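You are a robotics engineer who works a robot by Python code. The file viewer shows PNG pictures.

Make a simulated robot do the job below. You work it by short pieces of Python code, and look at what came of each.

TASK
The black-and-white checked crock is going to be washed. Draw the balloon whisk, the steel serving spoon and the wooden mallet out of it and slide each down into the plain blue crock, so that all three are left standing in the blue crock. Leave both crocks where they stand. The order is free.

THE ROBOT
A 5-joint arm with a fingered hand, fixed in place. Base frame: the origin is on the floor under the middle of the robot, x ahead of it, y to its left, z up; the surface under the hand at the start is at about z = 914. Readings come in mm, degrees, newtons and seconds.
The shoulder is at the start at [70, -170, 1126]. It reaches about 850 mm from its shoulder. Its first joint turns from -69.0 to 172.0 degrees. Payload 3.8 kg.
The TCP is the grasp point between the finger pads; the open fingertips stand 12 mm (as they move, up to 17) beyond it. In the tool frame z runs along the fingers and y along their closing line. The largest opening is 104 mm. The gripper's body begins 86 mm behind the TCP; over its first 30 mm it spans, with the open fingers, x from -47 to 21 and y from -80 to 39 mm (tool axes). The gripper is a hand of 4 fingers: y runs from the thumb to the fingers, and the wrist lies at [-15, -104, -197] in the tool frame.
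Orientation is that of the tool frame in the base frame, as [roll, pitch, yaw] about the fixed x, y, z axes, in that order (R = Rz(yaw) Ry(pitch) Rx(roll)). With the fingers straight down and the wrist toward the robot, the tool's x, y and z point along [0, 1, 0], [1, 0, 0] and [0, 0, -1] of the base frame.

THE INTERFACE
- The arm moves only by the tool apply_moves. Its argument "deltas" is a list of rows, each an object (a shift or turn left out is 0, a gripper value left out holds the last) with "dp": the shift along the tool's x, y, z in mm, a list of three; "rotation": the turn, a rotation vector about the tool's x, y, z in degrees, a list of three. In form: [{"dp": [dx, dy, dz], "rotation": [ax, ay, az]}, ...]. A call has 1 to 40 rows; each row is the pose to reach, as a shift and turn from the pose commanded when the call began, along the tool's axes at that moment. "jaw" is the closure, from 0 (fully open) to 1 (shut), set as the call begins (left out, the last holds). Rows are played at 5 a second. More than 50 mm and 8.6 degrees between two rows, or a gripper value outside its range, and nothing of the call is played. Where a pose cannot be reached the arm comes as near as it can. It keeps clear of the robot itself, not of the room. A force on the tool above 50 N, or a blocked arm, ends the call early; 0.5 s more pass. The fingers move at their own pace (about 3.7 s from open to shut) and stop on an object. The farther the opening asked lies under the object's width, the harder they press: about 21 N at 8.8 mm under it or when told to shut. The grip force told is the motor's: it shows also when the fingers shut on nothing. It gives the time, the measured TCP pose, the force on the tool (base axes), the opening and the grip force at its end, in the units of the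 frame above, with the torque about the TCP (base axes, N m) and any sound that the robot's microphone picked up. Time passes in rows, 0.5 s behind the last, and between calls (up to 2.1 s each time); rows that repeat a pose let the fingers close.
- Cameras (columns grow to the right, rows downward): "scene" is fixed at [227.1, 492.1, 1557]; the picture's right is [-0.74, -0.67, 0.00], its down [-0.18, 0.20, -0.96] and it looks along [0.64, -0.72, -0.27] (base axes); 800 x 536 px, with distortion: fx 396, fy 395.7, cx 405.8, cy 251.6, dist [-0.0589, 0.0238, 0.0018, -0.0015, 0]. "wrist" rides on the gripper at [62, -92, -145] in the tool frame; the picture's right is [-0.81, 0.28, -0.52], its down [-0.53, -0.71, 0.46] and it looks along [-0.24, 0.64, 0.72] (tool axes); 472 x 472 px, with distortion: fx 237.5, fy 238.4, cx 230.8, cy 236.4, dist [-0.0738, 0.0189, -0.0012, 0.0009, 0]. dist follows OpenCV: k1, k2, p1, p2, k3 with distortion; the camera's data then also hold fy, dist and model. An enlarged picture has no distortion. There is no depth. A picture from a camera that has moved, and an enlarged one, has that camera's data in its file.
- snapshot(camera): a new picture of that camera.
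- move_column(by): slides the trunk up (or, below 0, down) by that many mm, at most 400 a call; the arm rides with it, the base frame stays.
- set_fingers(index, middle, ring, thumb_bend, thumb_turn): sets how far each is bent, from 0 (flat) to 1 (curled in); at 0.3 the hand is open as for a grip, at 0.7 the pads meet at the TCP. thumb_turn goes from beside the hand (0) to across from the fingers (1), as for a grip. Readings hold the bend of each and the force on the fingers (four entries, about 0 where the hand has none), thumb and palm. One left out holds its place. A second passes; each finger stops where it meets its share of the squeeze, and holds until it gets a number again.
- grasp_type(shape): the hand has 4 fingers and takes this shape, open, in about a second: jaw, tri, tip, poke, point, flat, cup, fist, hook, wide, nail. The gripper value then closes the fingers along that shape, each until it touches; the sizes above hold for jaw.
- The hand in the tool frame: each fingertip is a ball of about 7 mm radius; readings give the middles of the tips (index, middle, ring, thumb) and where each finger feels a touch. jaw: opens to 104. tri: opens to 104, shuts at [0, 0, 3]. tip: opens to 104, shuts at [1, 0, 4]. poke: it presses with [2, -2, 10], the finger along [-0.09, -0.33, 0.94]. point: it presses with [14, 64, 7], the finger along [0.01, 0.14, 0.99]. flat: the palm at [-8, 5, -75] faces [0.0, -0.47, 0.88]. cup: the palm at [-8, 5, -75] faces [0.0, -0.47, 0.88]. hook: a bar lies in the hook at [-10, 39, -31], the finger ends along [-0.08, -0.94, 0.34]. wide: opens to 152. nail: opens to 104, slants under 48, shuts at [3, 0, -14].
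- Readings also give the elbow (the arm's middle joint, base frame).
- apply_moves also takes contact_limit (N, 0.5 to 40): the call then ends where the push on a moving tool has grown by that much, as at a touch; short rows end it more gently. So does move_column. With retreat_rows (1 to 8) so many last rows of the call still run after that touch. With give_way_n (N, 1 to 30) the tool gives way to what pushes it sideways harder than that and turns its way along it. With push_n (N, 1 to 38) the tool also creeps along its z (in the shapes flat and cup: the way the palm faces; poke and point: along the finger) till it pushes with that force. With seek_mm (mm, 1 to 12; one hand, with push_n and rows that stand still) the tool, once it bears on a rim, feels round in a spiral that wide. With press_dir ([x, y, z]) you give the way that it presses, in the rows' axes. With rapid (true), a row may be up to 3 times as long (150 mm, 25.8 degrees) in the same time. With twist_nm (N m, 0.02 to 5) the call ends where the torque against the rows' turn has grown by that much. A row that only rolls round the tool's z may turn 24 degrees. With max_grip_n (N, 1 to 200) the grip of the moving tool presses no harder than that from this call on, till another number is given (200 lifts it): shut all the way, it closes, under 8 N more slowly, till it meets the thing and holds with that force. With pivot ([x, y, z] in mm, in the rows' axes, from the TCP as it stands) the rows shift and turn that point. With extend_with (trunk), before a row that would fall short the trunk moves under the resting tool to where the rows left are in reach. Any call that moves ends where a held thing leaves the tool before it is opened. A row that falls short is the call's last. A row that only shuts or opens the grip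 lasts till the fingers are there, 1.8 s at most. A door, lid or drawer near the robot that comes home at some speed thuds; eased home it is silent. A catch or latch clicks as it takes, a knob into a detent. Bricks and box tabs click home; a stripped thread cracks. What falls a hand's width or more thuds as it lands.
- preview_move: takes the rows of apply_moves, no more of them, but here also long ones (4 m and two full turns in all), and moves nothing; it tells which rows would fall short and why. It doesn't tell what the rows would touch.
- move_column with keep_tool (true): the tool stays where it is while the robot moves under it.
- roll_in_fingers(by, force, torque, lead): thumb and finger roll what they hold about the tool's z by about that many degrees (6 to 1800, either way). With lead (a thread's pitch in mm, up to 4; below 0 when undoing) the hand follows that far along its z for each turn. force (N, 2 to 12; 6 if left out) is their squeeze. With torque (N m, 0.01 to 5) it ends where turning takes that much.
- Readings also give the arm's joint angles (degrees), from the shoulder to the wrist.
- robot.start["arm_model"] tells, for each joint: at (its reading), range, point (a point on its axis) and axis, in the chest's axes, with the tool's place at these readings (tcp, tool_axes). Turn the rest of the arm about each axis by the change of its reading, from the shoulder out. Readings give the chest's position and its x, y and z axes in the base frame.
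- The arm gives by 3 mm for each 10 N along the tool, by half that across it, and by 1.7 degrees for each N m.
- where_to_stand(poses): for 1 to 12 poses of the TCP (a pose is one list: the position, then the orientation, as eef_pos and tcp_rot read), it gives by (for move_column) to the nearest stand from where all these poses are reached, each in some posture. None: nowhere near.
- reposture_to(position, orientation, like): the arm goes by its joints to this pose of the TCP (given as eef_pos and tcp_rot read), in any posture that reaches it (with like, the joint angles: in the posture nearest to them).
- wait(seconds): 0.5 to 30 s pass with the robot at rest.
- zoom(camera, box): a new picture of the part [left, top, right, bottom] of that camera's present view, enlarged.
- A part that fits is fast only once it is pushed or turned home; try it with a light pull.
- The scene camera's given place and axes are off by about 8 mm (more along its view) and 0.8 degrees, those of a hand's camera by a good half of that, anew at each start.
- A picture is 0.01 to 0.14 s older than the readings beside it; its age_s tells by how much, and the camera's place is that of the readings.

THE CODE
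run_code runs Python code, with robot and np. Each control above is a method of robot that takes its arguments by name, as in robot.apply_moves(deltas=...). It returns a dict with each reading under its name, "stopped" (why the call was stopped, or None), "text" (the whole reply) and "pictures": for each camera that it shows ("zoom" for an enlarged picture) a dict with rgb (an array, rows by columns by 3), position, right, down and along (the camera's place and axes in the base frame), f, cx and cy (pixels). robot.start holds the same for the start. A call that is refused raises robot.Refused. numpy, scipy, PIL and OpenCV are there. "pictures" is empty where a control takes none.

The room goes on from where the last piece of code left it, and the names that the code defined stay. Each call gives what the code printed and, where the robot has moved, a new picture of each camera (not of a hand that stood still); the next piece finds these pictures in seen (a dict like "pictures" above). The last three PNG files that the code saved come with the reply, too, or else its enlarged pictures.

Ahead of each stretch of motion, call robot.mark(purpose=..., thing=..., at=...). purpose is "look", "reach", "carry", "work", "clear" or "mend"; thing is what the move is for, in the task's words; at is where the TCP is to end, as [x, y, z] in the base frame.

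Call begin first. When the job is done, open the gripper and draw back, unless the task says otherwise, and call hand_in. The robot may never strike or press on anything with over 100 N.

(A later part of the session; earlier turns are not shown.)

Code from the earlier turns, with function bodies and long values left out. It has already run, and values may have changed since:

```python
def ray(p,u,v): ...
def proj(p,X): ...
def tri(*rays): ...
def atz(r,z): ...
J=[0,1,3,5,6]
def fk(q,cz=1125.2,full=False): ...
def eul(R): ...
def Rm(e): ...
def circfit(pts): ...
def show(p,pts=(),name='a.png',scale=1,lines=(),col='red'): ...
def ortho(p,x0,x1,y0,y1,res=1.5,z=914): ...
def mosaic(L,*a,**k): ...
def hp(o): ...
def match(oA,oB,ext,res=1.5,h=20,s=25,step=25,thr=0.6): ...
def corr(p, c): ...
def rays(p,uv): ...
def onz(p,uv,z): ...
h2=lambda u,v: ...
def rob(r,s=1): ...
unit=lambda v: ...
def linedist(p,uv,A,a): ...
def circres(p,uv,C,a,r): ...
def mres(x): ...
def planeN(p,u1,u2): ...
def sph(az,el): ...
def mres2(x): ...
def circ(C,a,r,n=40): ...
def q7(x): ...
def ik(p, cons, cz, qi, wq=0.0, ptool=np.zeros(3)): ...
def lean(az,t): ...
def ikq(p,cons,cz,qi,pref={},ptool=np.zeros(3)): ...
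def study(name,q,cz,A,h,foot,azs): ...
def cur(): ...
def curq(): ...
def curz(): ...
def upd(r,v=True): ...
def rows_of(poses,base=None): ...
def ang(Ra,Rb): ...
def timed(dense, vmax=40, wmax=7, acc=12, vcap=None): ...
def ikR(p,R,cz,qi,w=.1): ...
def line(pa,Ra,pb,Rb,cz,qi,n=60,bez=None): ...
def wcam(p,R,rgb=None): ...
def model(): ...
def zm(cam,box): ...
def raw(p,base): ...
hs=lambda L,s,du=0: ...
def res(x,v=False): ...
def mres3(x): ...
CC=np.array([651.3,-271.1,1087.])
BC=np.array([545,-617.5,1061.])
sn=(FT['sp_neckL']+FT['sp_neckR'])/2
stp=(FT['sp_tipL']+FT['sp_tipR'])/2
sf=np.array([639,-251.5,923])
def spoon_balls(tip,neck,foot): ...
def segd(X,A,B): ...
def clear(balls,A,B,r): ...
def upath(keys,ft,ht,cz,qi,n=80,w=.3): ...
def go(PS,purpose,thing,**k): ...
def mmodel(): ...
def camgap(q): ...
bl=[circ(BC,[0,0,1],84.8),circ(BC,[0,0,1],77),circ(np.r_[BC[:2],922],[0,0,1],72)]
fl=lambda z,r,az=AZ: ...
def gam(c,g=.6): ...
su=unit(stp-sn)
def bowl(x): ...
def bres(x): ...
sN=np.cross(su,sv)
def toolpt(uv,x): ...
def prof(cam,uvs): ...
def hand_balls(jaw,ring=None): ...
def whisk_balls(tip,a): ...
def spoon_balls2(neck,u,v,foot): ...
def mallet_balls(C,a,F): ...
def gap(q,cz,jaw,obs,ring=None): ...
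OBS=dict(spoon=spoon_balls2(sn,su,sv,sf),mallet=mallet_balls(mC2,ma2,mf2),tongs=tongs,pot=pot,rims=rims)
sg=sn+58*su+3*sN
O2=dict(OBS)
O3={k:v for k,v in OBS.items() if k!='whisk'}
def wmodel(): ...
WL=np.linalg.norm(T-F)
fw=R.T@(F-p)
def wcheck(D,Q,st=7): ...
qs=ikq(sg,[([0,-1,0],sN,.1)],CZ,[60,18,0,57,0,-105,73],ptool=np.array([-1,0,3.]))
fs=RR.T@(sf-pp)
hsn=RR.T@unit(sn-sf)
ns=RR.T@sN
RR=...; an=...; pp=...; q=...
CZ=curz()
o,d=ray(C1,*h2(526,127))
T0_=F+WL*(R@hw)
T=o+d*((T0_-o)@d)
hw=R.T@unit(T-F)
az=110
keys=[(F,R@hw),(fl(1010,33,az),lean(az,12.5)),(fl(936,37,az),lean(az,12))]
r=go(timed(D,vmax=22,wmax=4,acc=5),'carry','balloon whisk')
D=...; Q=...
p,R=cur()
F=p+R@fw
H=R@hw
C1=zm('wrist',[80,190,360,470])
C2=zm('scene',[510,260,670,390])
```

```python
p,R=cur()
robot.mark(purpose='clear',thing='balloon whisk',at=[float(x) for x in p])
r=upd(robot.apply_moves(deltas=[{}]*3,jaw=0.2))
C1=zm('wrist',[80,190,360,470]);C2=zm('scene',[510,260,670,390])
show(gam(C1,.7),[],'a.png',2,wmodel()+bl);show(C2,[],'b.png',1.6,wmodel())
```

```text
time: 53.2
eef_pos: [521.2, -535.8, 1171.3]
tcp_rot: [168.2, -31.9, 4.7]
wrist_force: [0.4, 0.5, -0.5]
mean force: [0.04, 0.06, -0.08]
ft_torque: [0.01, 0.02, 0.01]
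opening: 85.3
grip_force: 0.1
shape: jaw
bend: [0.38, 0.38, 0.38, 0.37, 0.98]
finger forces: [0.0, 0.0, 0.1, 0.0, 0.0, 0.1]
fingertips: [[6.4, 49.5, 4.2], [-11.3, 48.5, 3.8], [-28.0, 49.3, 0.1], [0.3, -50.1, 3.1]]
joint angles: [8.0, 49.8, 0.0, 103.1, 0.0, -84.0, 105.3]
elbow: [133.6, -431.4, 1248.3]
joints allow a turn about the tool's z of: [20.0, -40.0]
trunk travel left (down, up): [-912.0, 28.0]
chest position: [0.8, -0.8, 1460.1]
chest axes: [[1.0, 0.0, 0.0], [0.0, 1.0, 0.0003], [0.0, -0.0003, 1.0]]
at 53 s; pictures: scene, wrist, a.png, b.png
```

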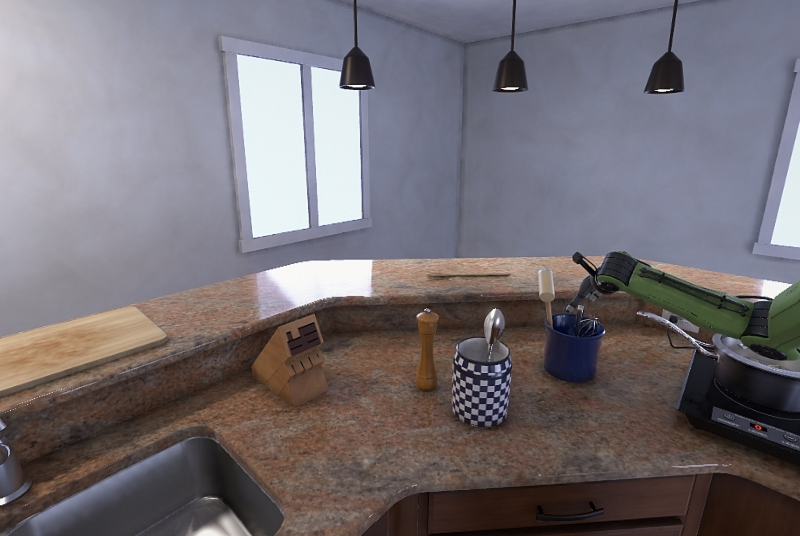

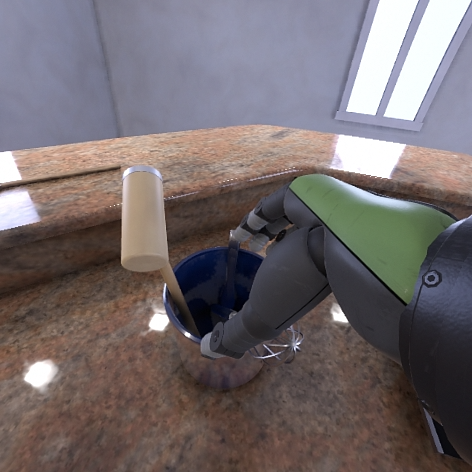

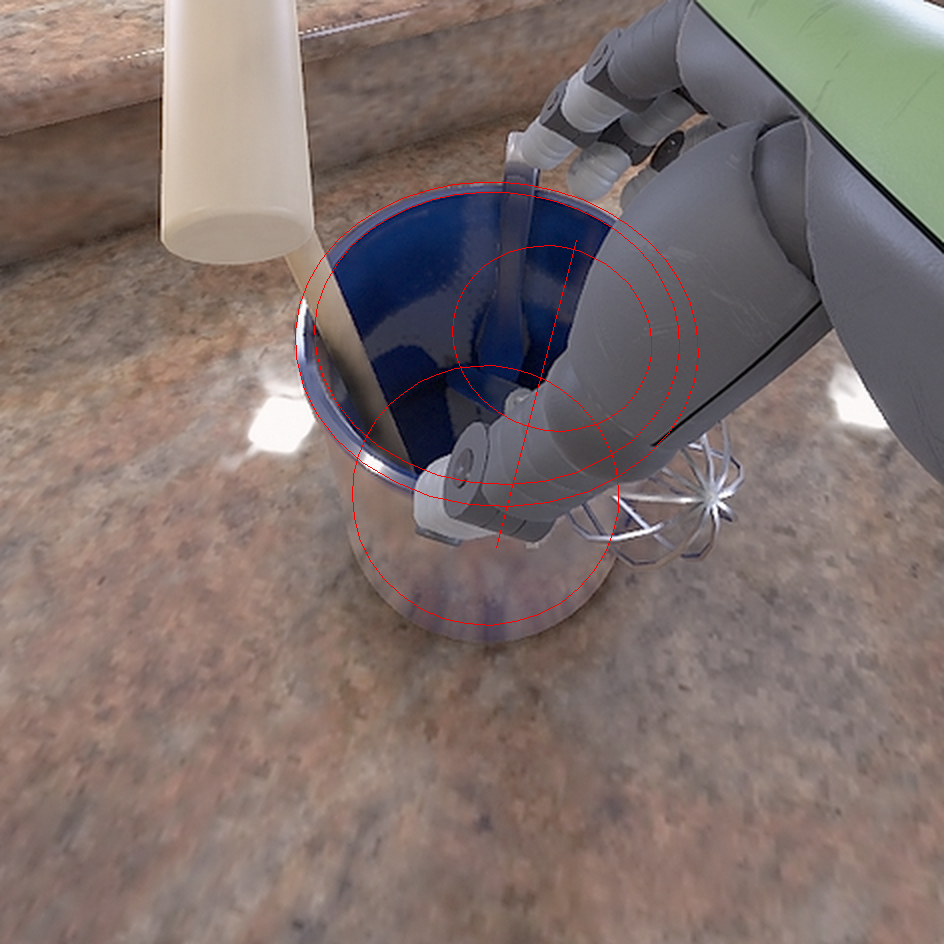

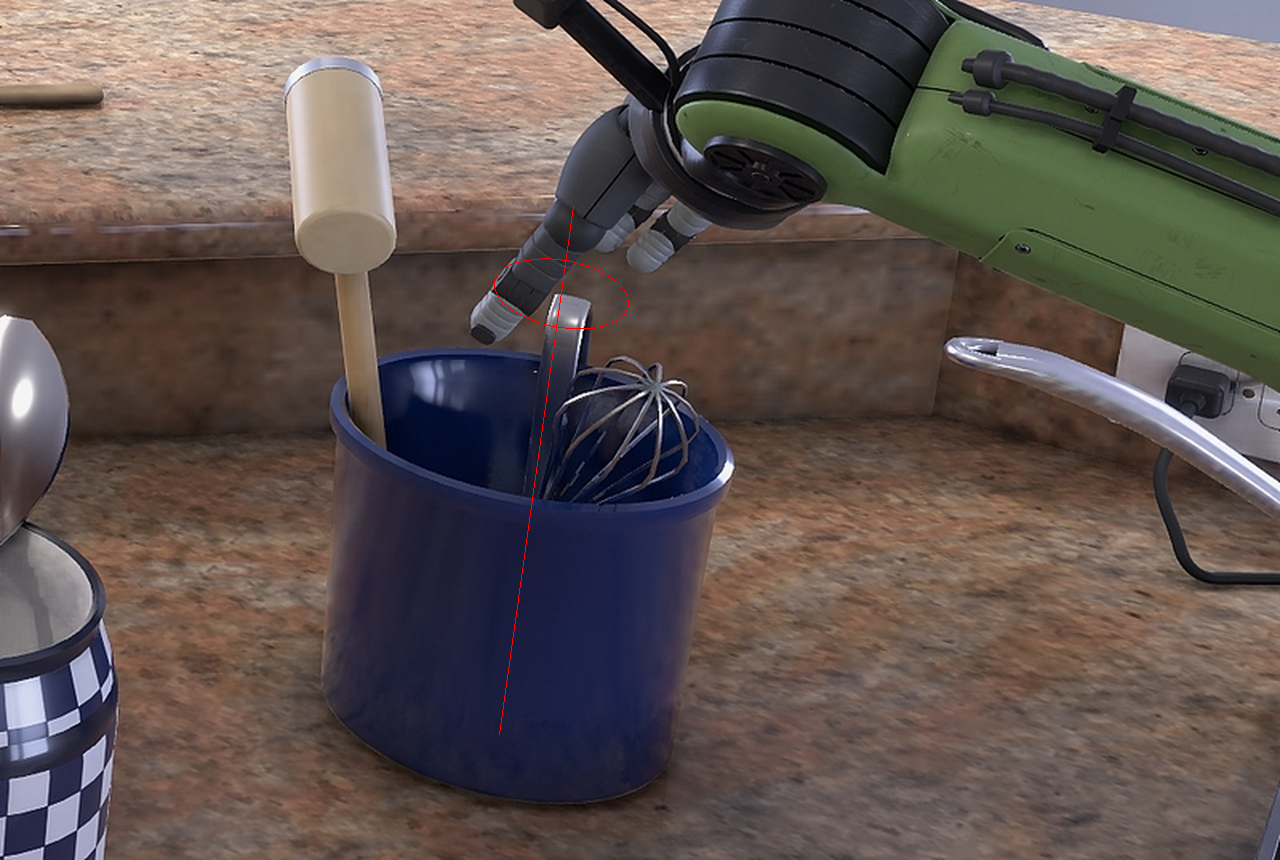

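```python
T,e=tri(ray(C1,*h2(712,498)),ray(C2,*hs([(656,385)],1.6)[0]));F=onz(C1,[h2(457,381)],929)[0];H=unit(T-F)
print(T,e,F,np.linalg.norm(T-F),np.degrees(np.arccos(H[2])),np.degrees(np.arctan2(H[1],H[0])),F-BC,np.linalg.norm((F-BC)[:2]))
print('tongs top',tri(ray(C1,*h2(524,140)),ray(C2,*hs([(571,301)],1.6)[0])))
wt2,wf2,wa2=T,F,H
C3=zm('wrist',[190,260,280,350]);show(gam(C3,.5),[F],'a.png',2)
```

```text
[ 468.22 -513.09 1139.7 ] [0.2, 0.2] [ 577.46 -666.42  929.  ] 282.55671889479083 41.78203178782418 125.46921355638688 [  32.46  -48.92 -132.  ] 58.714705034009114
tongs top (array([ 554.98, -696.69, 1093.48]), [0.2, 0.2])
at 53 s; pictures: a.png
```

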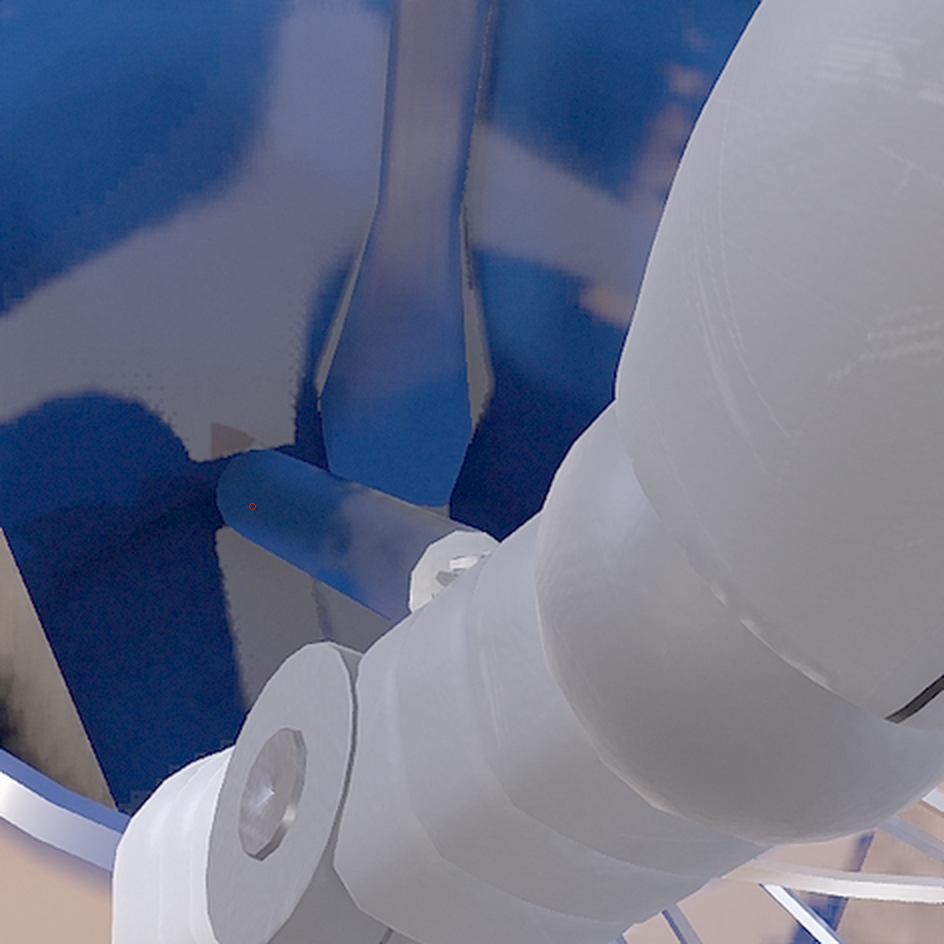

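```python
CZ=curz();OBS['whisk']=whisk_balls(wt2,wa2)
print(gap(curq(),CZ,0,OBS))
sg=sn+52*su+3*sN
qs=ikq(sg,[([0,-1,0],sN,.1)],CZ,[60,18,0,57,0,-105,73],ptool=np.array([-1.5,0,3.]));psp,Rsp=fk(qs,CZ);print(qs,psp,Rsp.T@su)
robot.mark(purpose='reach',thing='steel serving spoon',at=[round(float(x),1) for x in psp])
r=upd(robot.grasp_type(shape='tri'))
p,R=cur();ppre=psp-62*Rsp[:,2]
qp=ikR(ppre,Rsp,CZ,qs);ppre,Rpre=fk(qp,CZ);print(qp,ang(Rpre,Rsp))
D,Q=line(p,R,ppre,Rpre,CZ,curq(),n=80,bez=[p+[-5,70,90],ppre+[-40,-5,70]])
for (pp,RR),q in list(zip(D,Q))[::6]+[(D[-1],Q[-1])]: print(q[J].round(),pp.round(),camgap(q),gap(q,CZ,.2,OBS,0))
```

```text
{'spoon': 159, 'mallet': 67, 'tongs': 118, 'pot': 60, 'rims': 98, 'whisk': 45}
[ 63.79  17.28   0.    33.4    0.   -94.55  65.02] [ 663.32 -341.03 1131.64] [ 0.03 -0.   -1.  ]
time: 54.1
eef_pos: [521.2, -535.7, 1171.4]
tcp_rot: [168.2, -31.9, 4.7]
wrist_force: [-0.4, 0.2, 0.1]
ft_torque: [0.02, 0.0, 0.02]
opening: 103.0
grip_force: 0.2
shape: tri
bend: [0.3, 0.3, 0.92, 0.3, 0.97]
finger forces: [0.0, 0.0, 0.0, 0.0, 0.1, 0.0]
fingertips: [[8.6, 57.9, 2.6], [-8.7, 58.9, 4.1], [-25.4, -6.8, -49.3], [-0.2, -59.4, 1.7]]
joint angles: [8.0, 49.8, 0.0, 103.1, 0.0, -84.0, 105.3]
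elbow: [133.6, -431.4, 1248.3]
trunk travel left (down, up): [-912.0, 28.0]
chest position: [0.8, -0.8, 1460.1]
chest axes: [[1.0, 0.0, 0.0], [0.0, 1.0, 0.0003], [0.0, -0.0003, 1.0]]
[ 71.06  20.17   0.    28.69   0.   -96.11  61.51] 1.060882232053102
[  8.  50. 103. -84. 105.] [ 521. -536. 1171.] 94 {'spoon': 167, 'mallet': 62, 'tongs': 119, 'pot': 60, 'rims': 98, 'whisk': 40}
[ 12.  48. 106. -91. 100.] [ 522. -519. 1190.] 94 {'spoon': 159, 'mallet': 64, 'tongs': 142, 'pot': 77, 'rims': 115, 'whisk': 52}
[ 18.  45. 106. -98.  94.] [ 526. -503. 1206.] 94 {'spoon': 150, 'mallet': 66, 'tongs': 162, 'pot': 94, 'rims': 129, 'whisk': 57}
[  23.   42.  106. -104.   88.] [ 534. -486. 1218.] 94 {'spoon': 141, 'mallet': 68, 'tongs': 179, 'pot': 111, 'rims': 140, 'whisk': 65}
[  29.   39.  103. -108.   83.] [ 544. -469. 1228.] 94 {'spoon': 132, 'mallet': 69, 'tongs': 195, 'pot': 130, 'rims': 148, 'whisk': 74}
[  34.   36.  100. -111.   79.] [ 556. -453. 1234.] 94 {'spoon': 123, 'mallet': 72, 'tongs': 208, 'pot': 149, 'rims': 153, 'whisk': 85}
[  38.   33.   96. -113.   75.] [ 569. -437. 1238.] 94 {'spoon': 114, 'mallet': 76, 'tongs': 221, 'pot': 168, 'rims': 157, 'whisk': 96}
[  41.   30.   93. -113.   73.] [ 584. -423. 1239.] 94 {'spoon': 104, 'mallet': 75, 'tongs': 232, 'pot': 188, 'rims': 153, 'whisk': 109}
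[  45.   28.   88. -113.   71.] [ 599. -409. 1237.] 94 {'spoon': 95, 'mallet': 77, 'tongs': 243, 'pot': 207, 'rims': 148, 'whisk': 121}
[  49.   26.   80. -113.   69.] [ 615. -397. 1232.] 94 {'spoon': 86, 'mallet': 81, 'tongs': 253, 'pot': 222, 'rims': 143, 'whisk': 132}
[  54.   24.   70. -112.   67.] [ 629. -387. 1225.] 94 {'spoon': 75, 'mallet': 86, 'tongs': 261, 'pot': 237, 'rims': 137, 'whisk': 143}
[  58.   22.   60. -109.   66.] [ 643. -379. 1215.] 94 {'spoon': 59, 'mallet': 92, 'tongs': 268, 'pot': 251, 'rims': 126, 'whisk': 153}
[  63.   21.   49. -105.   64.] [ 656. -374. 1203.] 94 {'spoon': 47, 'mallet': 97, 'tongs': 272, 'pot': 264, 'rims': 111, 'whisk': 162}
[ 70.  20.  32. -98.  62.] [ 667. -371. 1189.] 94 {'spoon': 41, 'mallet': 100, 'tongs': 275, 'pot': 272, 'rims': 96, 'whisk': 168}
[ 71.  20.  29. -96.  62.] [ 668. -370. 1186.] 94 {'spoon': 41, 'mallet': 99, 'tongs': 275, 'pot': 273, 'rims': 94, 'whisk': 169}
at 54 s; pictures: scene, wrist
```

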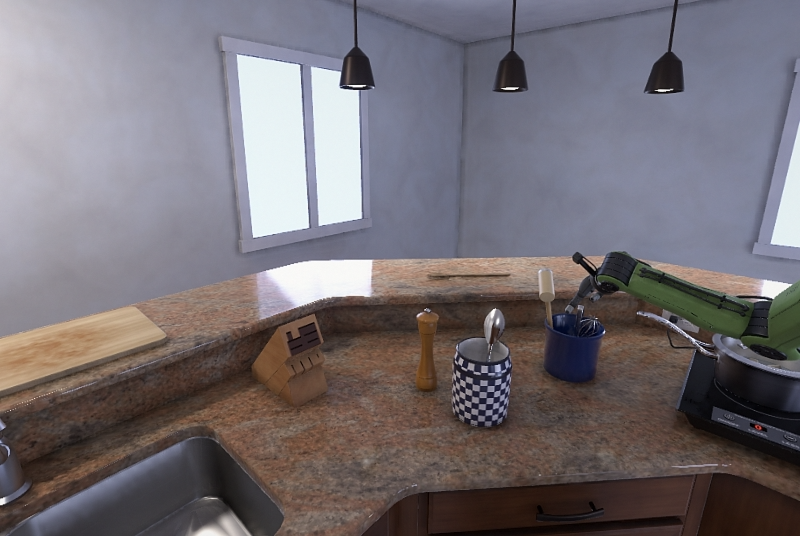

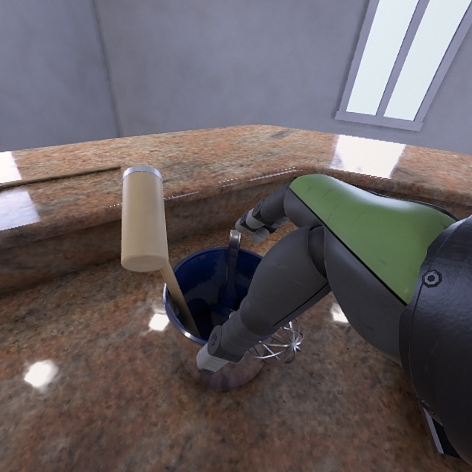

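```python
_hb=hand_balls
def hand_balls(jaw,ring=None):
    c,r=_hb(jaw,ring);c=c.copy()
    if ring is not None:
        pts=np.array([(-25,-7,-49),(-27,8,-38),(-31,32,-38),(-36,23,-80.)])
        c[24:36]=[a*(1-t)+b*t for a,b in zip(pts,pts[1:]) for t in(0,.33,.66,1)]
    return c,r
sg=sn+51*su+4*sN;gs=np.array([0,0,3.])
qs=ikq(sg,[([0,-1,0],sN,.1)],CZ,qs,ptool=gs);psp,Rsp=fk(qs,CZ)
p,R=cur()
D,Q=line(p,R,psp,Rsp,CZ,curq(),n=90,bez=[p+[0,80,90],psp-130*Rsp[:,2]+[-20,30,20]])
G=[gap(q,CZ,j,OBS,0) for q,j in zip(Q,np.minimum(.5,np.linspace(0,.8,90)))];print({k:min(x[k] for x in G) for k in OBS})
if min(min(x.values()) for x in G)>=10:
    go(timed(D,vmax=36,wmax=6,acc=8,vcap=np.interp(np.arange(90),[60,80],[36,15])),'reach','steel serving spoon',jaw=0.5)
p,R=cur();print(R.T@(sg-p),R.T@sN)
C1=zm('wrist',[130,200,340,410]);C2=zm('scene',[440,270,560,380])
show(gam(C1,.8),[sg,stp,sn],'a.png',2,[[sn,sf]]);show(C2,[sg,stp,sn],'b.png',1.6,[[sn,sf]])
```

```text
{'spoon': 7, 'mallet': 63, 'tongs': 120, 'pot': 62, 'rims': 30, 'whisk': 38}
[ 109.69 -205.38   78.33] [ 0.19 -0.76 -0.62]
at 54 s; pictures: a.png, b.png
```

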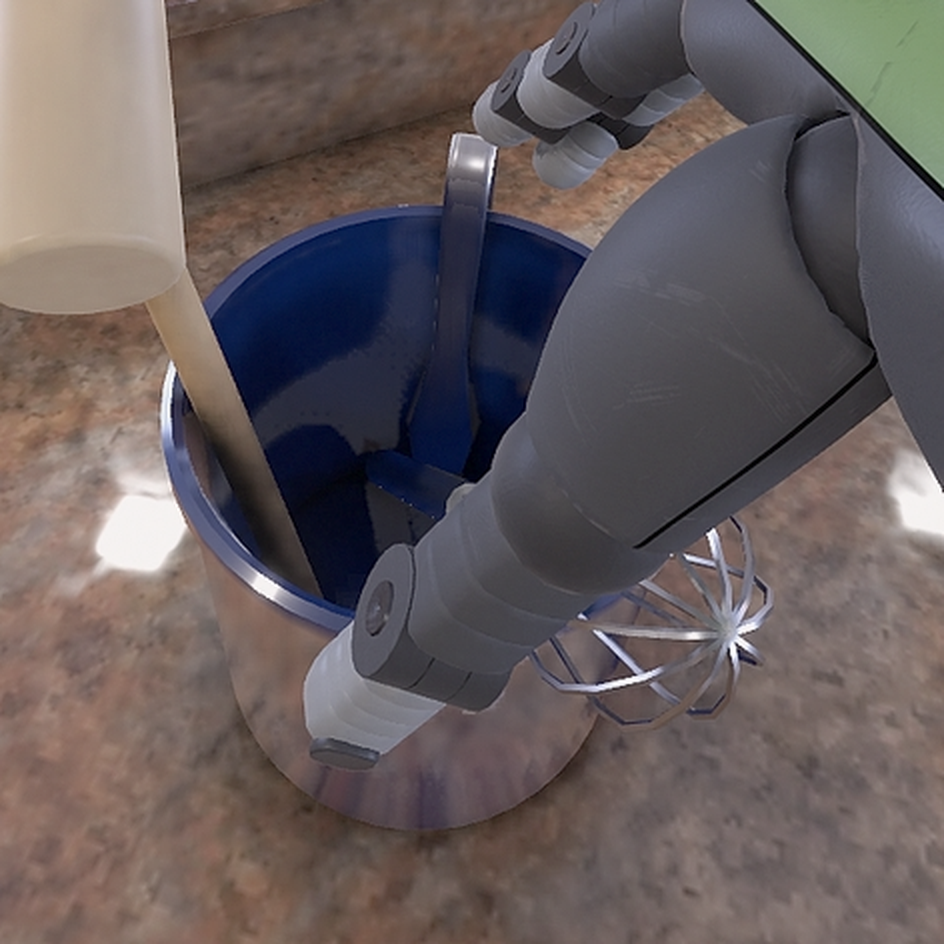

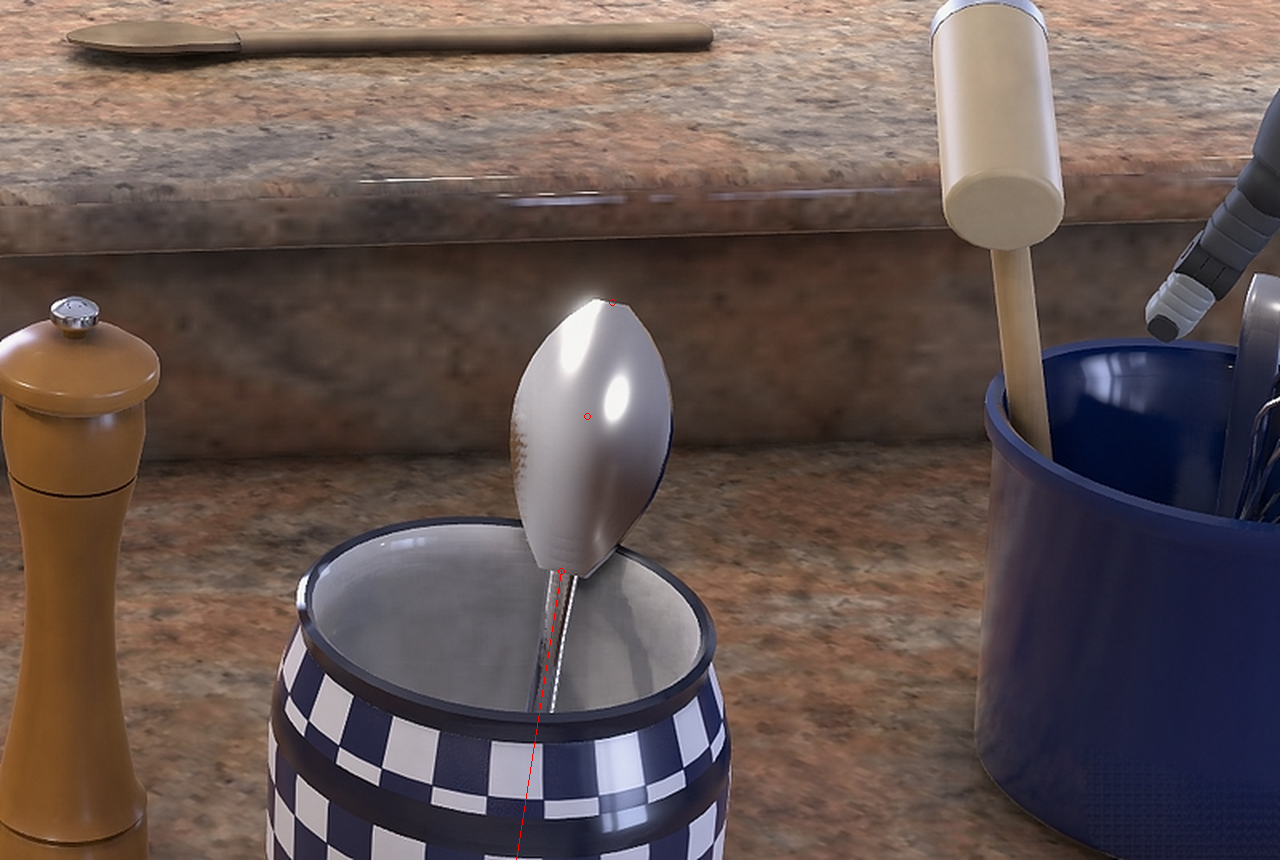

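```python
o=np.array([b[0] for b in OBS['spoon']]);ro=np.array([b[1] for b in OBS['spoon']])
for i in range(59,90,3):
    pp,RR=D[i];c,r_=hand_balls(.5,0);M=np.linalg.norm((pp+c@RR.T)[:,None]-o[None],axis=2)-r_[:,None]-ro[None];k,l=np.unravel_index(M.argmin(),M.shape);print(i,round(M.min()),c[k],RR.T@(o[l]-pp))
```

```text
59 70 [  0. -34.   3.] [30.89 -2.87 71.07]
62 60 [ 6.  33.   3.5] [26.34  2.21 63.02]
65 50 [ 6.  33.   3.5] [21.98  6.39 54.28]
68 39 [ 6.  33.   3.5] [17.84  9.62 44.9 ]
71 29 [ 6.  33.   3.5] [13.91 11.9  34.92]
74 19 [ 6.  33.   3.5] [10.22 13.2  24.37]
77 12 [ 6.  33.   3.5] [ 6.77 13.5  13.28]
80 10 [ 6.  33.   3.5] [ 5.39 12.77  1.84]
83 11 [-11.   33.    3.5] [-14.72  12.68   8.64]
86 14 [-11.    33.83  -0.96] [-16.99  10.21  -3.68]
89 8 [-27.   8. -38.] [-12.15   5.37 -26.33]
at 54 s; pictures: none, as the robot has not moved
```

```python
sg=sn+54*su+4*sN
qs=ikq(sg,[([0,-1,0],sN,.1)],CZ,qs,ptool=gs);psp,Rsp=fk(qs,CZ)
p,R=cur()
D,Q=line(p,R,psp,Rsp,CZ,curq(),n=90,bez=[p+[0,80,90],psp-130*Rsp[:,2]+[-15,20,10]])
G=[gap(q,CZ,j,OBS,0) for q,j in zip(Q,np.minimum(.45,np.linspace(0,.8,90)))];print({k:min(x[k] for x in G) for k in OBS})
if min(min(x.values()) for x in G)>=7:
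    go(timed(D,vmax=36,wmax=6,acc=8,vcap=np.interp(np.arange(90),[60,80],[36,15])),'reach','steel serving spoon',jaw=0.45)
p,R=cur();print(R.T@(sg-p),R.T@sN)
C1=zm('wrist',[130,200,340,410]);C2=zm('scene',[440,270,560,380])
show(gam(C1,.8),[sg,stp,sn],'a.png',2,[[sn,sf]]);show(C2,[sg,stp,sn],'b.png',1.6,[[sn,sf]])
```

```text
{'spoon': 9, 'mallet': 63, 'tongs': 120, 'pot': 62, 'rims': 33, 'whisk': 38}
time: 58.2
eef_pos: [661.4, -341.1, 1132.7]
tcp_rot: [-151.5, 0.1, 10.2]
wrist_force: [0.8, 0.0, -0.9]
ft_torque: [0.05, 0.01, -0.01]
opening: 58.1
grip_force: 0.0
shape: tri
bend: [0.48, 0.48, 0.95, 0.47, 1.0]
finger forces: [0.0, 0.0, 0.1, 0.0, 0.1, 0.0]
fingertips: [[9.7, 36.3, 4.4], [-8.7, 35.3, 4.4], [-25.0, -7.1, -54.3], [-0.5, -35.9, 3.3]]
joint angles: [63.3, 17.4, 0.0, 34.9, 0.0, -95.6, 64.5]
elbow: [372.5, -270.1, 1340.1]
joints allow a turn about the tool's z of: [0.0, 0.0]
trunk travel left (down, up): [-912.0, 28.0]
chest position: [0.9, -0.7, 1460.1]
chest axes: [[1.0, 0.0, 0.0], [0.0, 1.0, 0.0002], [0.0, -0.0002, 1.0]]
rows 16 miss [-0.53  0.24 -1.17] 0.47
[ 0.48 -0.27  1.81] [ 0.01 -1.   -0.  ]
at 58 s; pictures: scene, wrist, a.png, b.png
```

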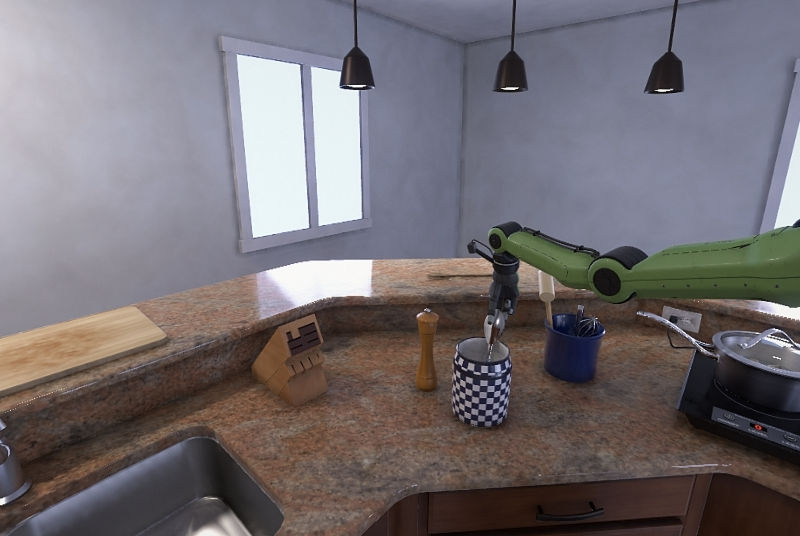

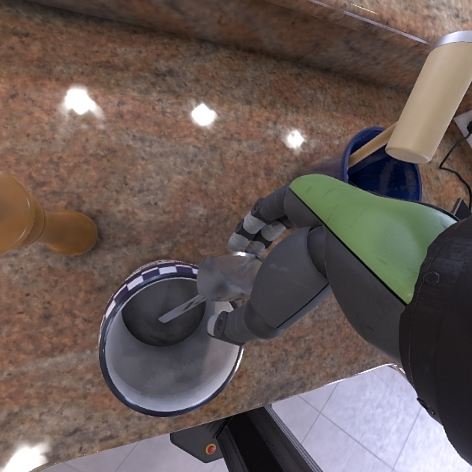

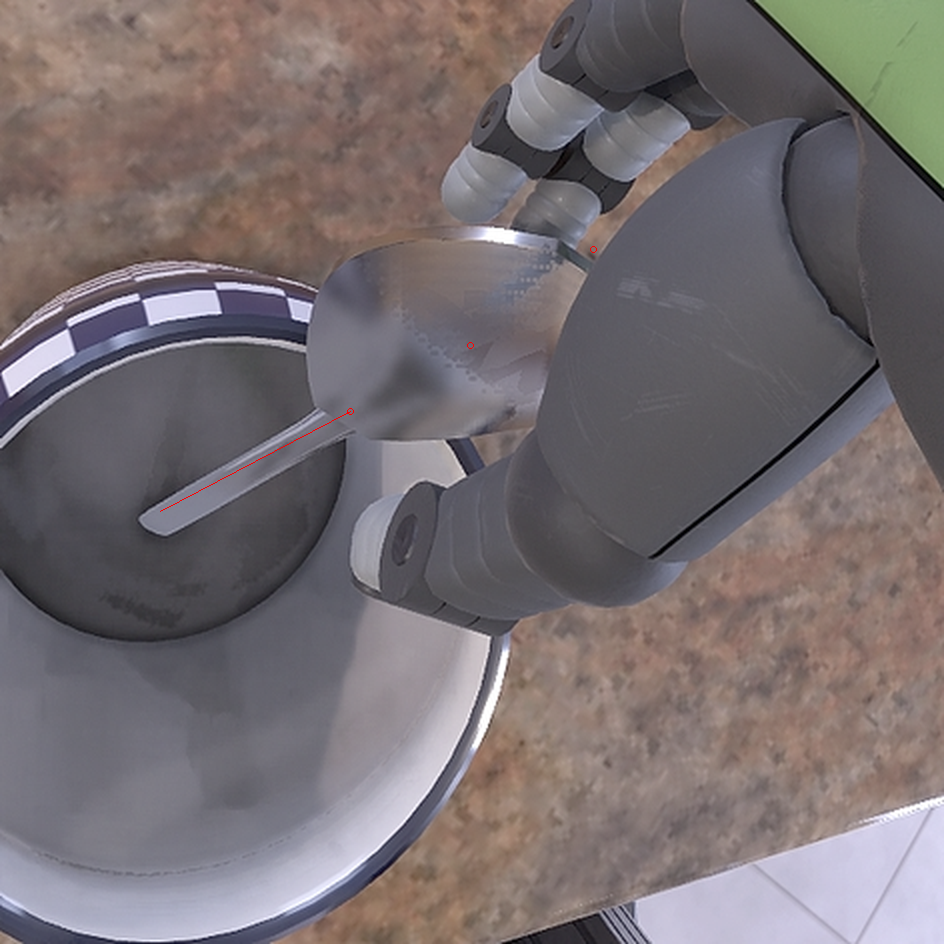

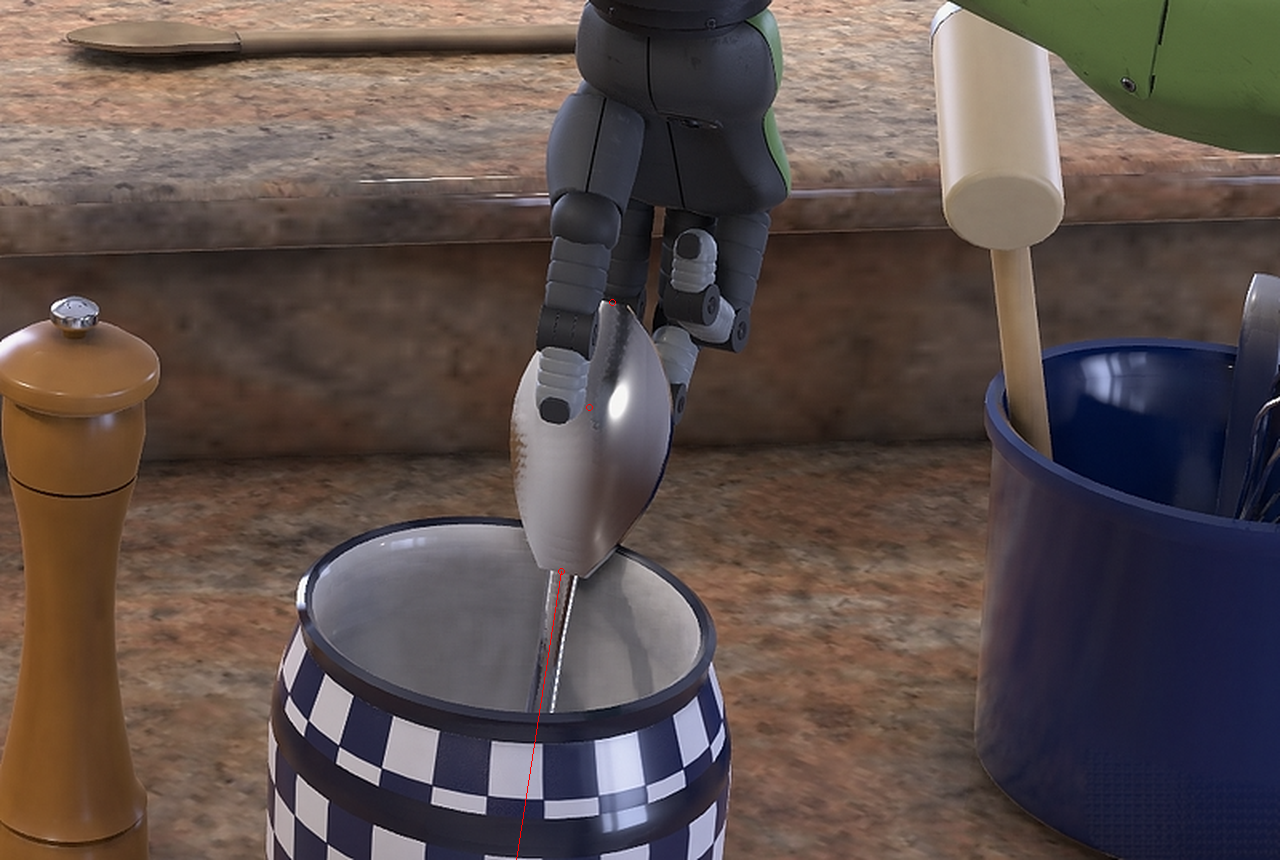

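```python
p,R=cur()
for uv in ((400,440),(470,436),(530,429)):
    o,d=ray(C1,*h2(*uv));o=R.T@(o-p);d=R.T@d
    print([ (o+d*(x-o[0])/d[0]).round(1).tolist() for x in(0,-10,-20,-29)])
E=bowl(np.r_[21.23,-1.48,1.12,-3.6,-.43,0]);show(gam(C1,.8),[sg],'a.png',2,list(E))
print(onz(C1,[h2(152,526)],925))
```

```text
[[0.0, -14.2, 20.3], [-10.0, -1.9, 45.1], [-20.0, 10.5, 69.8], [-29.0, 21.6, 92.1]]
[[0.0, -21.5, -7.9], [-10.0, -10.2, 12.7], [-20.0, 1.0, 33.3], [-29.0, 11.2, 51.8]]
[[0.0, -25.7, -26.4], [-10.0, -15.0, -8.6], [-20.0, -4.4, 9.2], [-29.0, 5.1, 25.3]]
[[ 638.4  -246.53  925.  ]]
at 58 s; pictures: a.png
```

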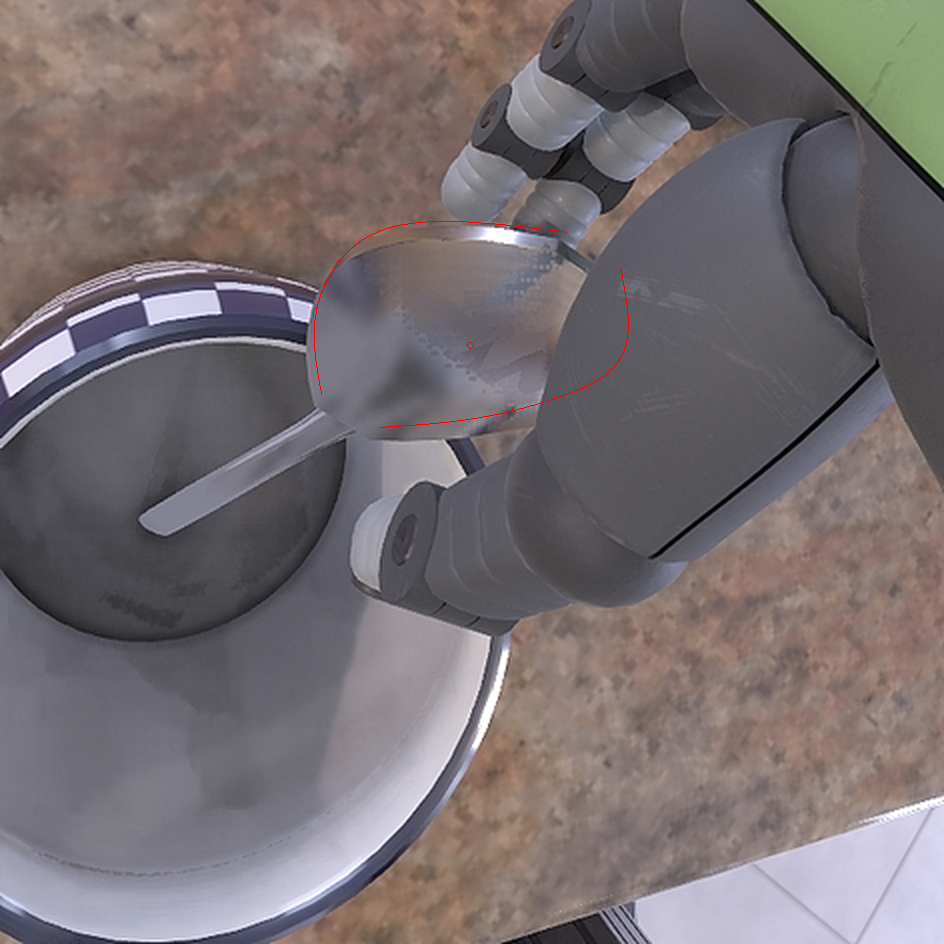

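```python
p,R=cur();CZ=curz()
D,Q=line(p,R,p-6.5*R[:,1],R,CZ,curq(),n=3)
go(D[1:]+[D[-1]]*9,'reach','steel serving spoon',jaw=1.0)
C1=zm('wrist',[130,200,340,410]);C2=zm('scene',[440,270,560,380])
show(gam(C1,.8),[sg,stp,sn],'a.png',2,[[sn,sf]]);show(C2,[sg,stp,sn],'b.png',1.6,[[sn,sf]])
```

```text
time: 60.9
eef_pos: [659.9, -337.0, 1136.7]
tcp_rot: [-151.6, 0.3, 10.0]
wrist_force: [0.2, 0.0, -0.1]
mean force: [-0.05, -0.04, 0.07]
ft_torque: [0.06, 0.01, -0.01]
opening: 0.0
grip_force: 21.2
shape: tri
bend: [0.69, 0.7, 0.97, 0.7, 1.0]
finger forces: [11.0, 8.5, 0.0, 0.1, 19.7, 0.0]
fingertips: [[10.2, 3.1, 3.5], [-5.3, 6.4, 3.3], [-24.8, -7.4, -59.6], [-0.9, -7.8, 2.6]]
touch: [[10.5, -2.6, 3.9], [-8.2, 3.3, 2.1], -, [0.4, -3.9, 3.9]]
joint angles: [62.3, 17.1, 0.0, 37.5, 0.0, -97.4, 65.0]
elbow: [370.3, -270.4, 1333.6]
joints allow a turn about the tool's z of: [0.0, 0.0]
trunk travel left (down, up): [-912.0, 28.0]
chest position: [0.9, -0.7, 1460.1]
chest axes: [[1.0, 0.0, -0.0001], [0.0, 1.0, 0.0002], [0.0001, -0.0002, 1.0]]
rows 11 miss [-0.49 -1.52  0.9 ] 0.28
at 61 s; pictures: scene, wrist, a.png, b.png
```

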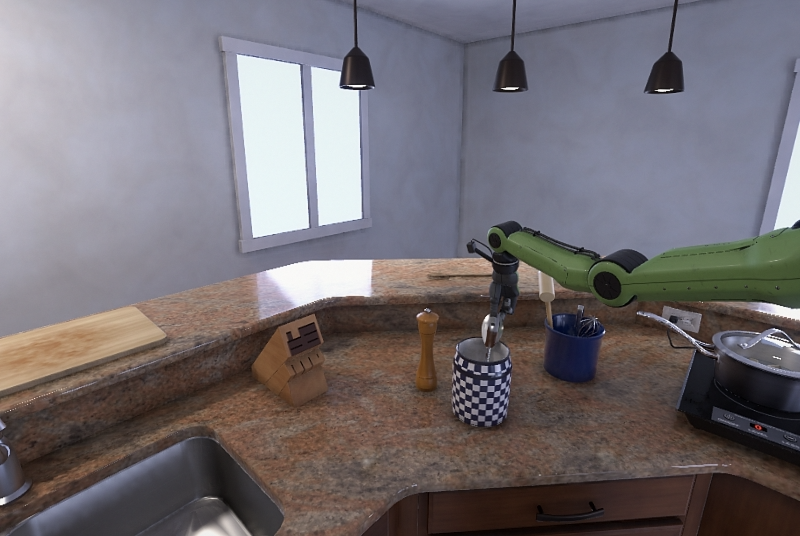

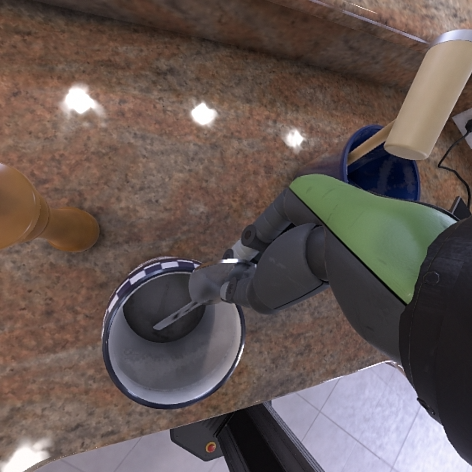

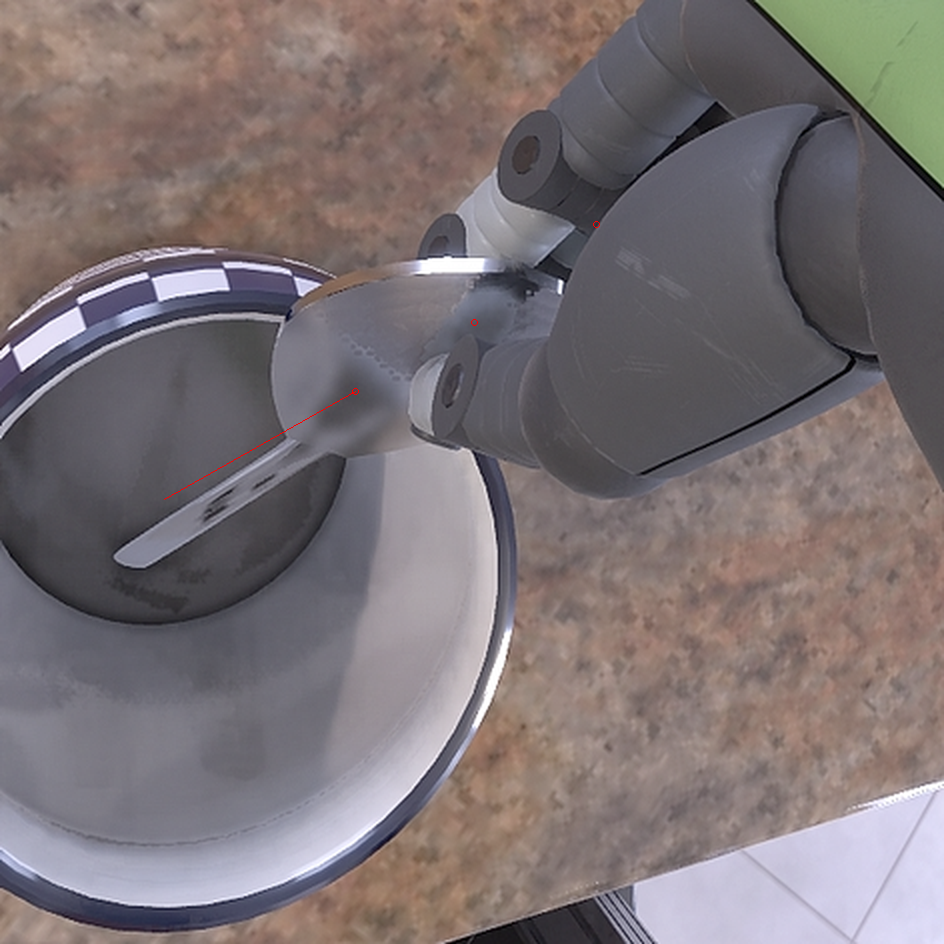

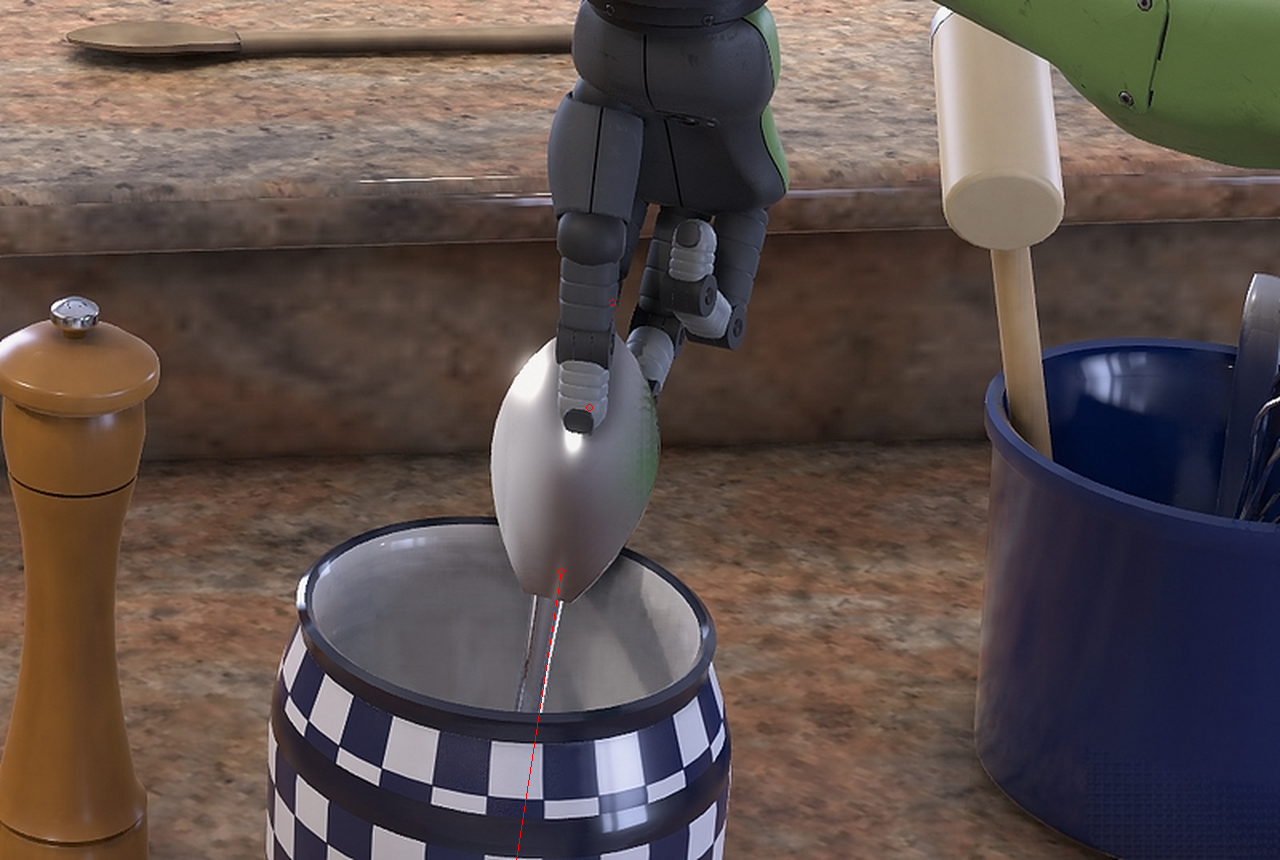

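```python
p,R=cur();CZ=curz()
N,e=tri(ray(C1,*h2(316,446)),ray(C2,*hs([(548,597)],1.6)[0]));F=onz(C1,[h2(128,564)],925)[0];print(N,e,F,np.linalg.norm(N-F))
fs=R.T@(F-p);hsn=R.T@unit(N-F);nst=R.T@(N-p);print(fs,hsn)
keys=[(F,unit(N-F)),([643,-248,1000],lean(-82,21)),([648,-278,1085],lean(-88,13)),([645,-298,1135],lean(-95,10))]
D,Q=upath(keys,fs,hsn,CZ,curq(),n=60)
for (pp,RR),q in list(zip(D,Q))[::8]+[(D[-1],Q[-1])]:
    Fx=pp+RR@fs;H=RR@hsn;X=Fx+H*(1087-Fx[2])/H[2];print(q[J].round(),pp.round(),Fx.round(),H,round(np.linalg.norm((X-CC)[:2])),camgap(q))
go(timed(D,vmax=26,wmax=5,acc=4,vcap=np.interp(np.arange(60),[0,20,40],[12,20,26])),'carry','steel serving spoon')
def smodel():
    p,R=cur();return [[p+R@fs,p+R@nst]]
C1=zm('wrist',[110,200,320,410]);C2=zm('scene',[420,215,590,375])
show(gam(C1,.8),[],'a.png',2,smodel());show(C2,[],'b.png',1.6,smodel())
```

```text
[ 653.99 -304.02 1079.29] [0.8, 0.8] [ 634.22 -227.79  925.  ] 173.2280275110602
[ -5.22   2.17 239.52] [ 0.03 -0.03 -1.  ]
[ 62.  17.  37. -97.  65.] [ 660. -337. 1137.] [ 634. -228.  925.] [ 0.11 -0.44  0.89] 37 94
[  60.   18.   49. -104.   64.] [ 657. -337. 1170.] [ 638. -235.  954.] [ 0.09 -0.41  0.91] 24 94
[  59.   18.   58. -108.   61.] [ 655. -337. 1203.] [ 641. -243.  983.] [ 0.06 -0.38  0.92] 15 94
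[  59.   19.   65. -110.   56.] [ 654. -337. 1235.] [ 644. -252. 1011.] [ 0.04 -0.34  0.94] 9 94
[  59.   19.   70. -112.   50.] [ 653. -336. 1267.] [ 646. -261. 1039.] [ 0.03 -0.29  0.96] 6 94
[  61.   19.   74. -113.   44.] [ 652. -335. 1298.] [ 648. -271. 1067.] [ 0.02 -0.25  0.97] 6 94
[  65.   19.   73. -113.   37.] [ 656. -336. 1329.] [ 648. -282. 1096.] [ 0.03 -0.21  0.98] 10 94
[  69.   19.   69. -113.   30.] [ 660. -340. 1359.] [ 646. -294. 1124.] [ 0.05 -0.18  0.98] 17 94
[  71.   19.   67. -113.   28.] [ 661. -343. 1370.] [ 645. -298. 1135.] [ 0.06 -0.17  0.98] 21 94
time: 64.9
eef_pos: [660.5, -342.1, 1369.5]
tcp_rot: [-169.4, -6.7, 46.6]
wrist_force: [-0.1, -0.5, -1.4]
ft_torque: [0.0, 0.04, 0.02]
opening: 0.0
grip_force: 21.0
shape: tri
bend: [0.68, 0.71, 1.0, 0.7, 1.0]
finger forces: [14.1, 7.7, 0.0, 0.1, 22.0, 0.0]
fingertips: [[7.7, 2.9, 3.2], [-9.5, 4.9, 2.8], [-24.8, -4.8, -66.0], [-1.3, -9.1, 3.1]]
touch: [[8.0, -1.1, 3.9], [-10.6, 1.1, 3.3], -, [1.2, -5.0, 2.5]]
joint angles: [71.0, 19.1, 0.0, 67.8, 0.0, -113.2, 28.2]
elbow: [382.7, -280.7, 1384.9]
joints allow a turn about the tool's z of: [0.0, 0.0]
trunk travel left (down, up): [-912.0, 28.0]
chest position: [1.0, -0.6, 1460.1]
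chest axes: [[1.0, 0.0, -0.0002], [0.0, 1.0, 0.0001], [0.0002, -0.0001, 1.0]]
rows 18 miss [-0.74  0.62 -0.31] 0.39
at 65 s; pictures: scene, wrist, a.png, b.png
```

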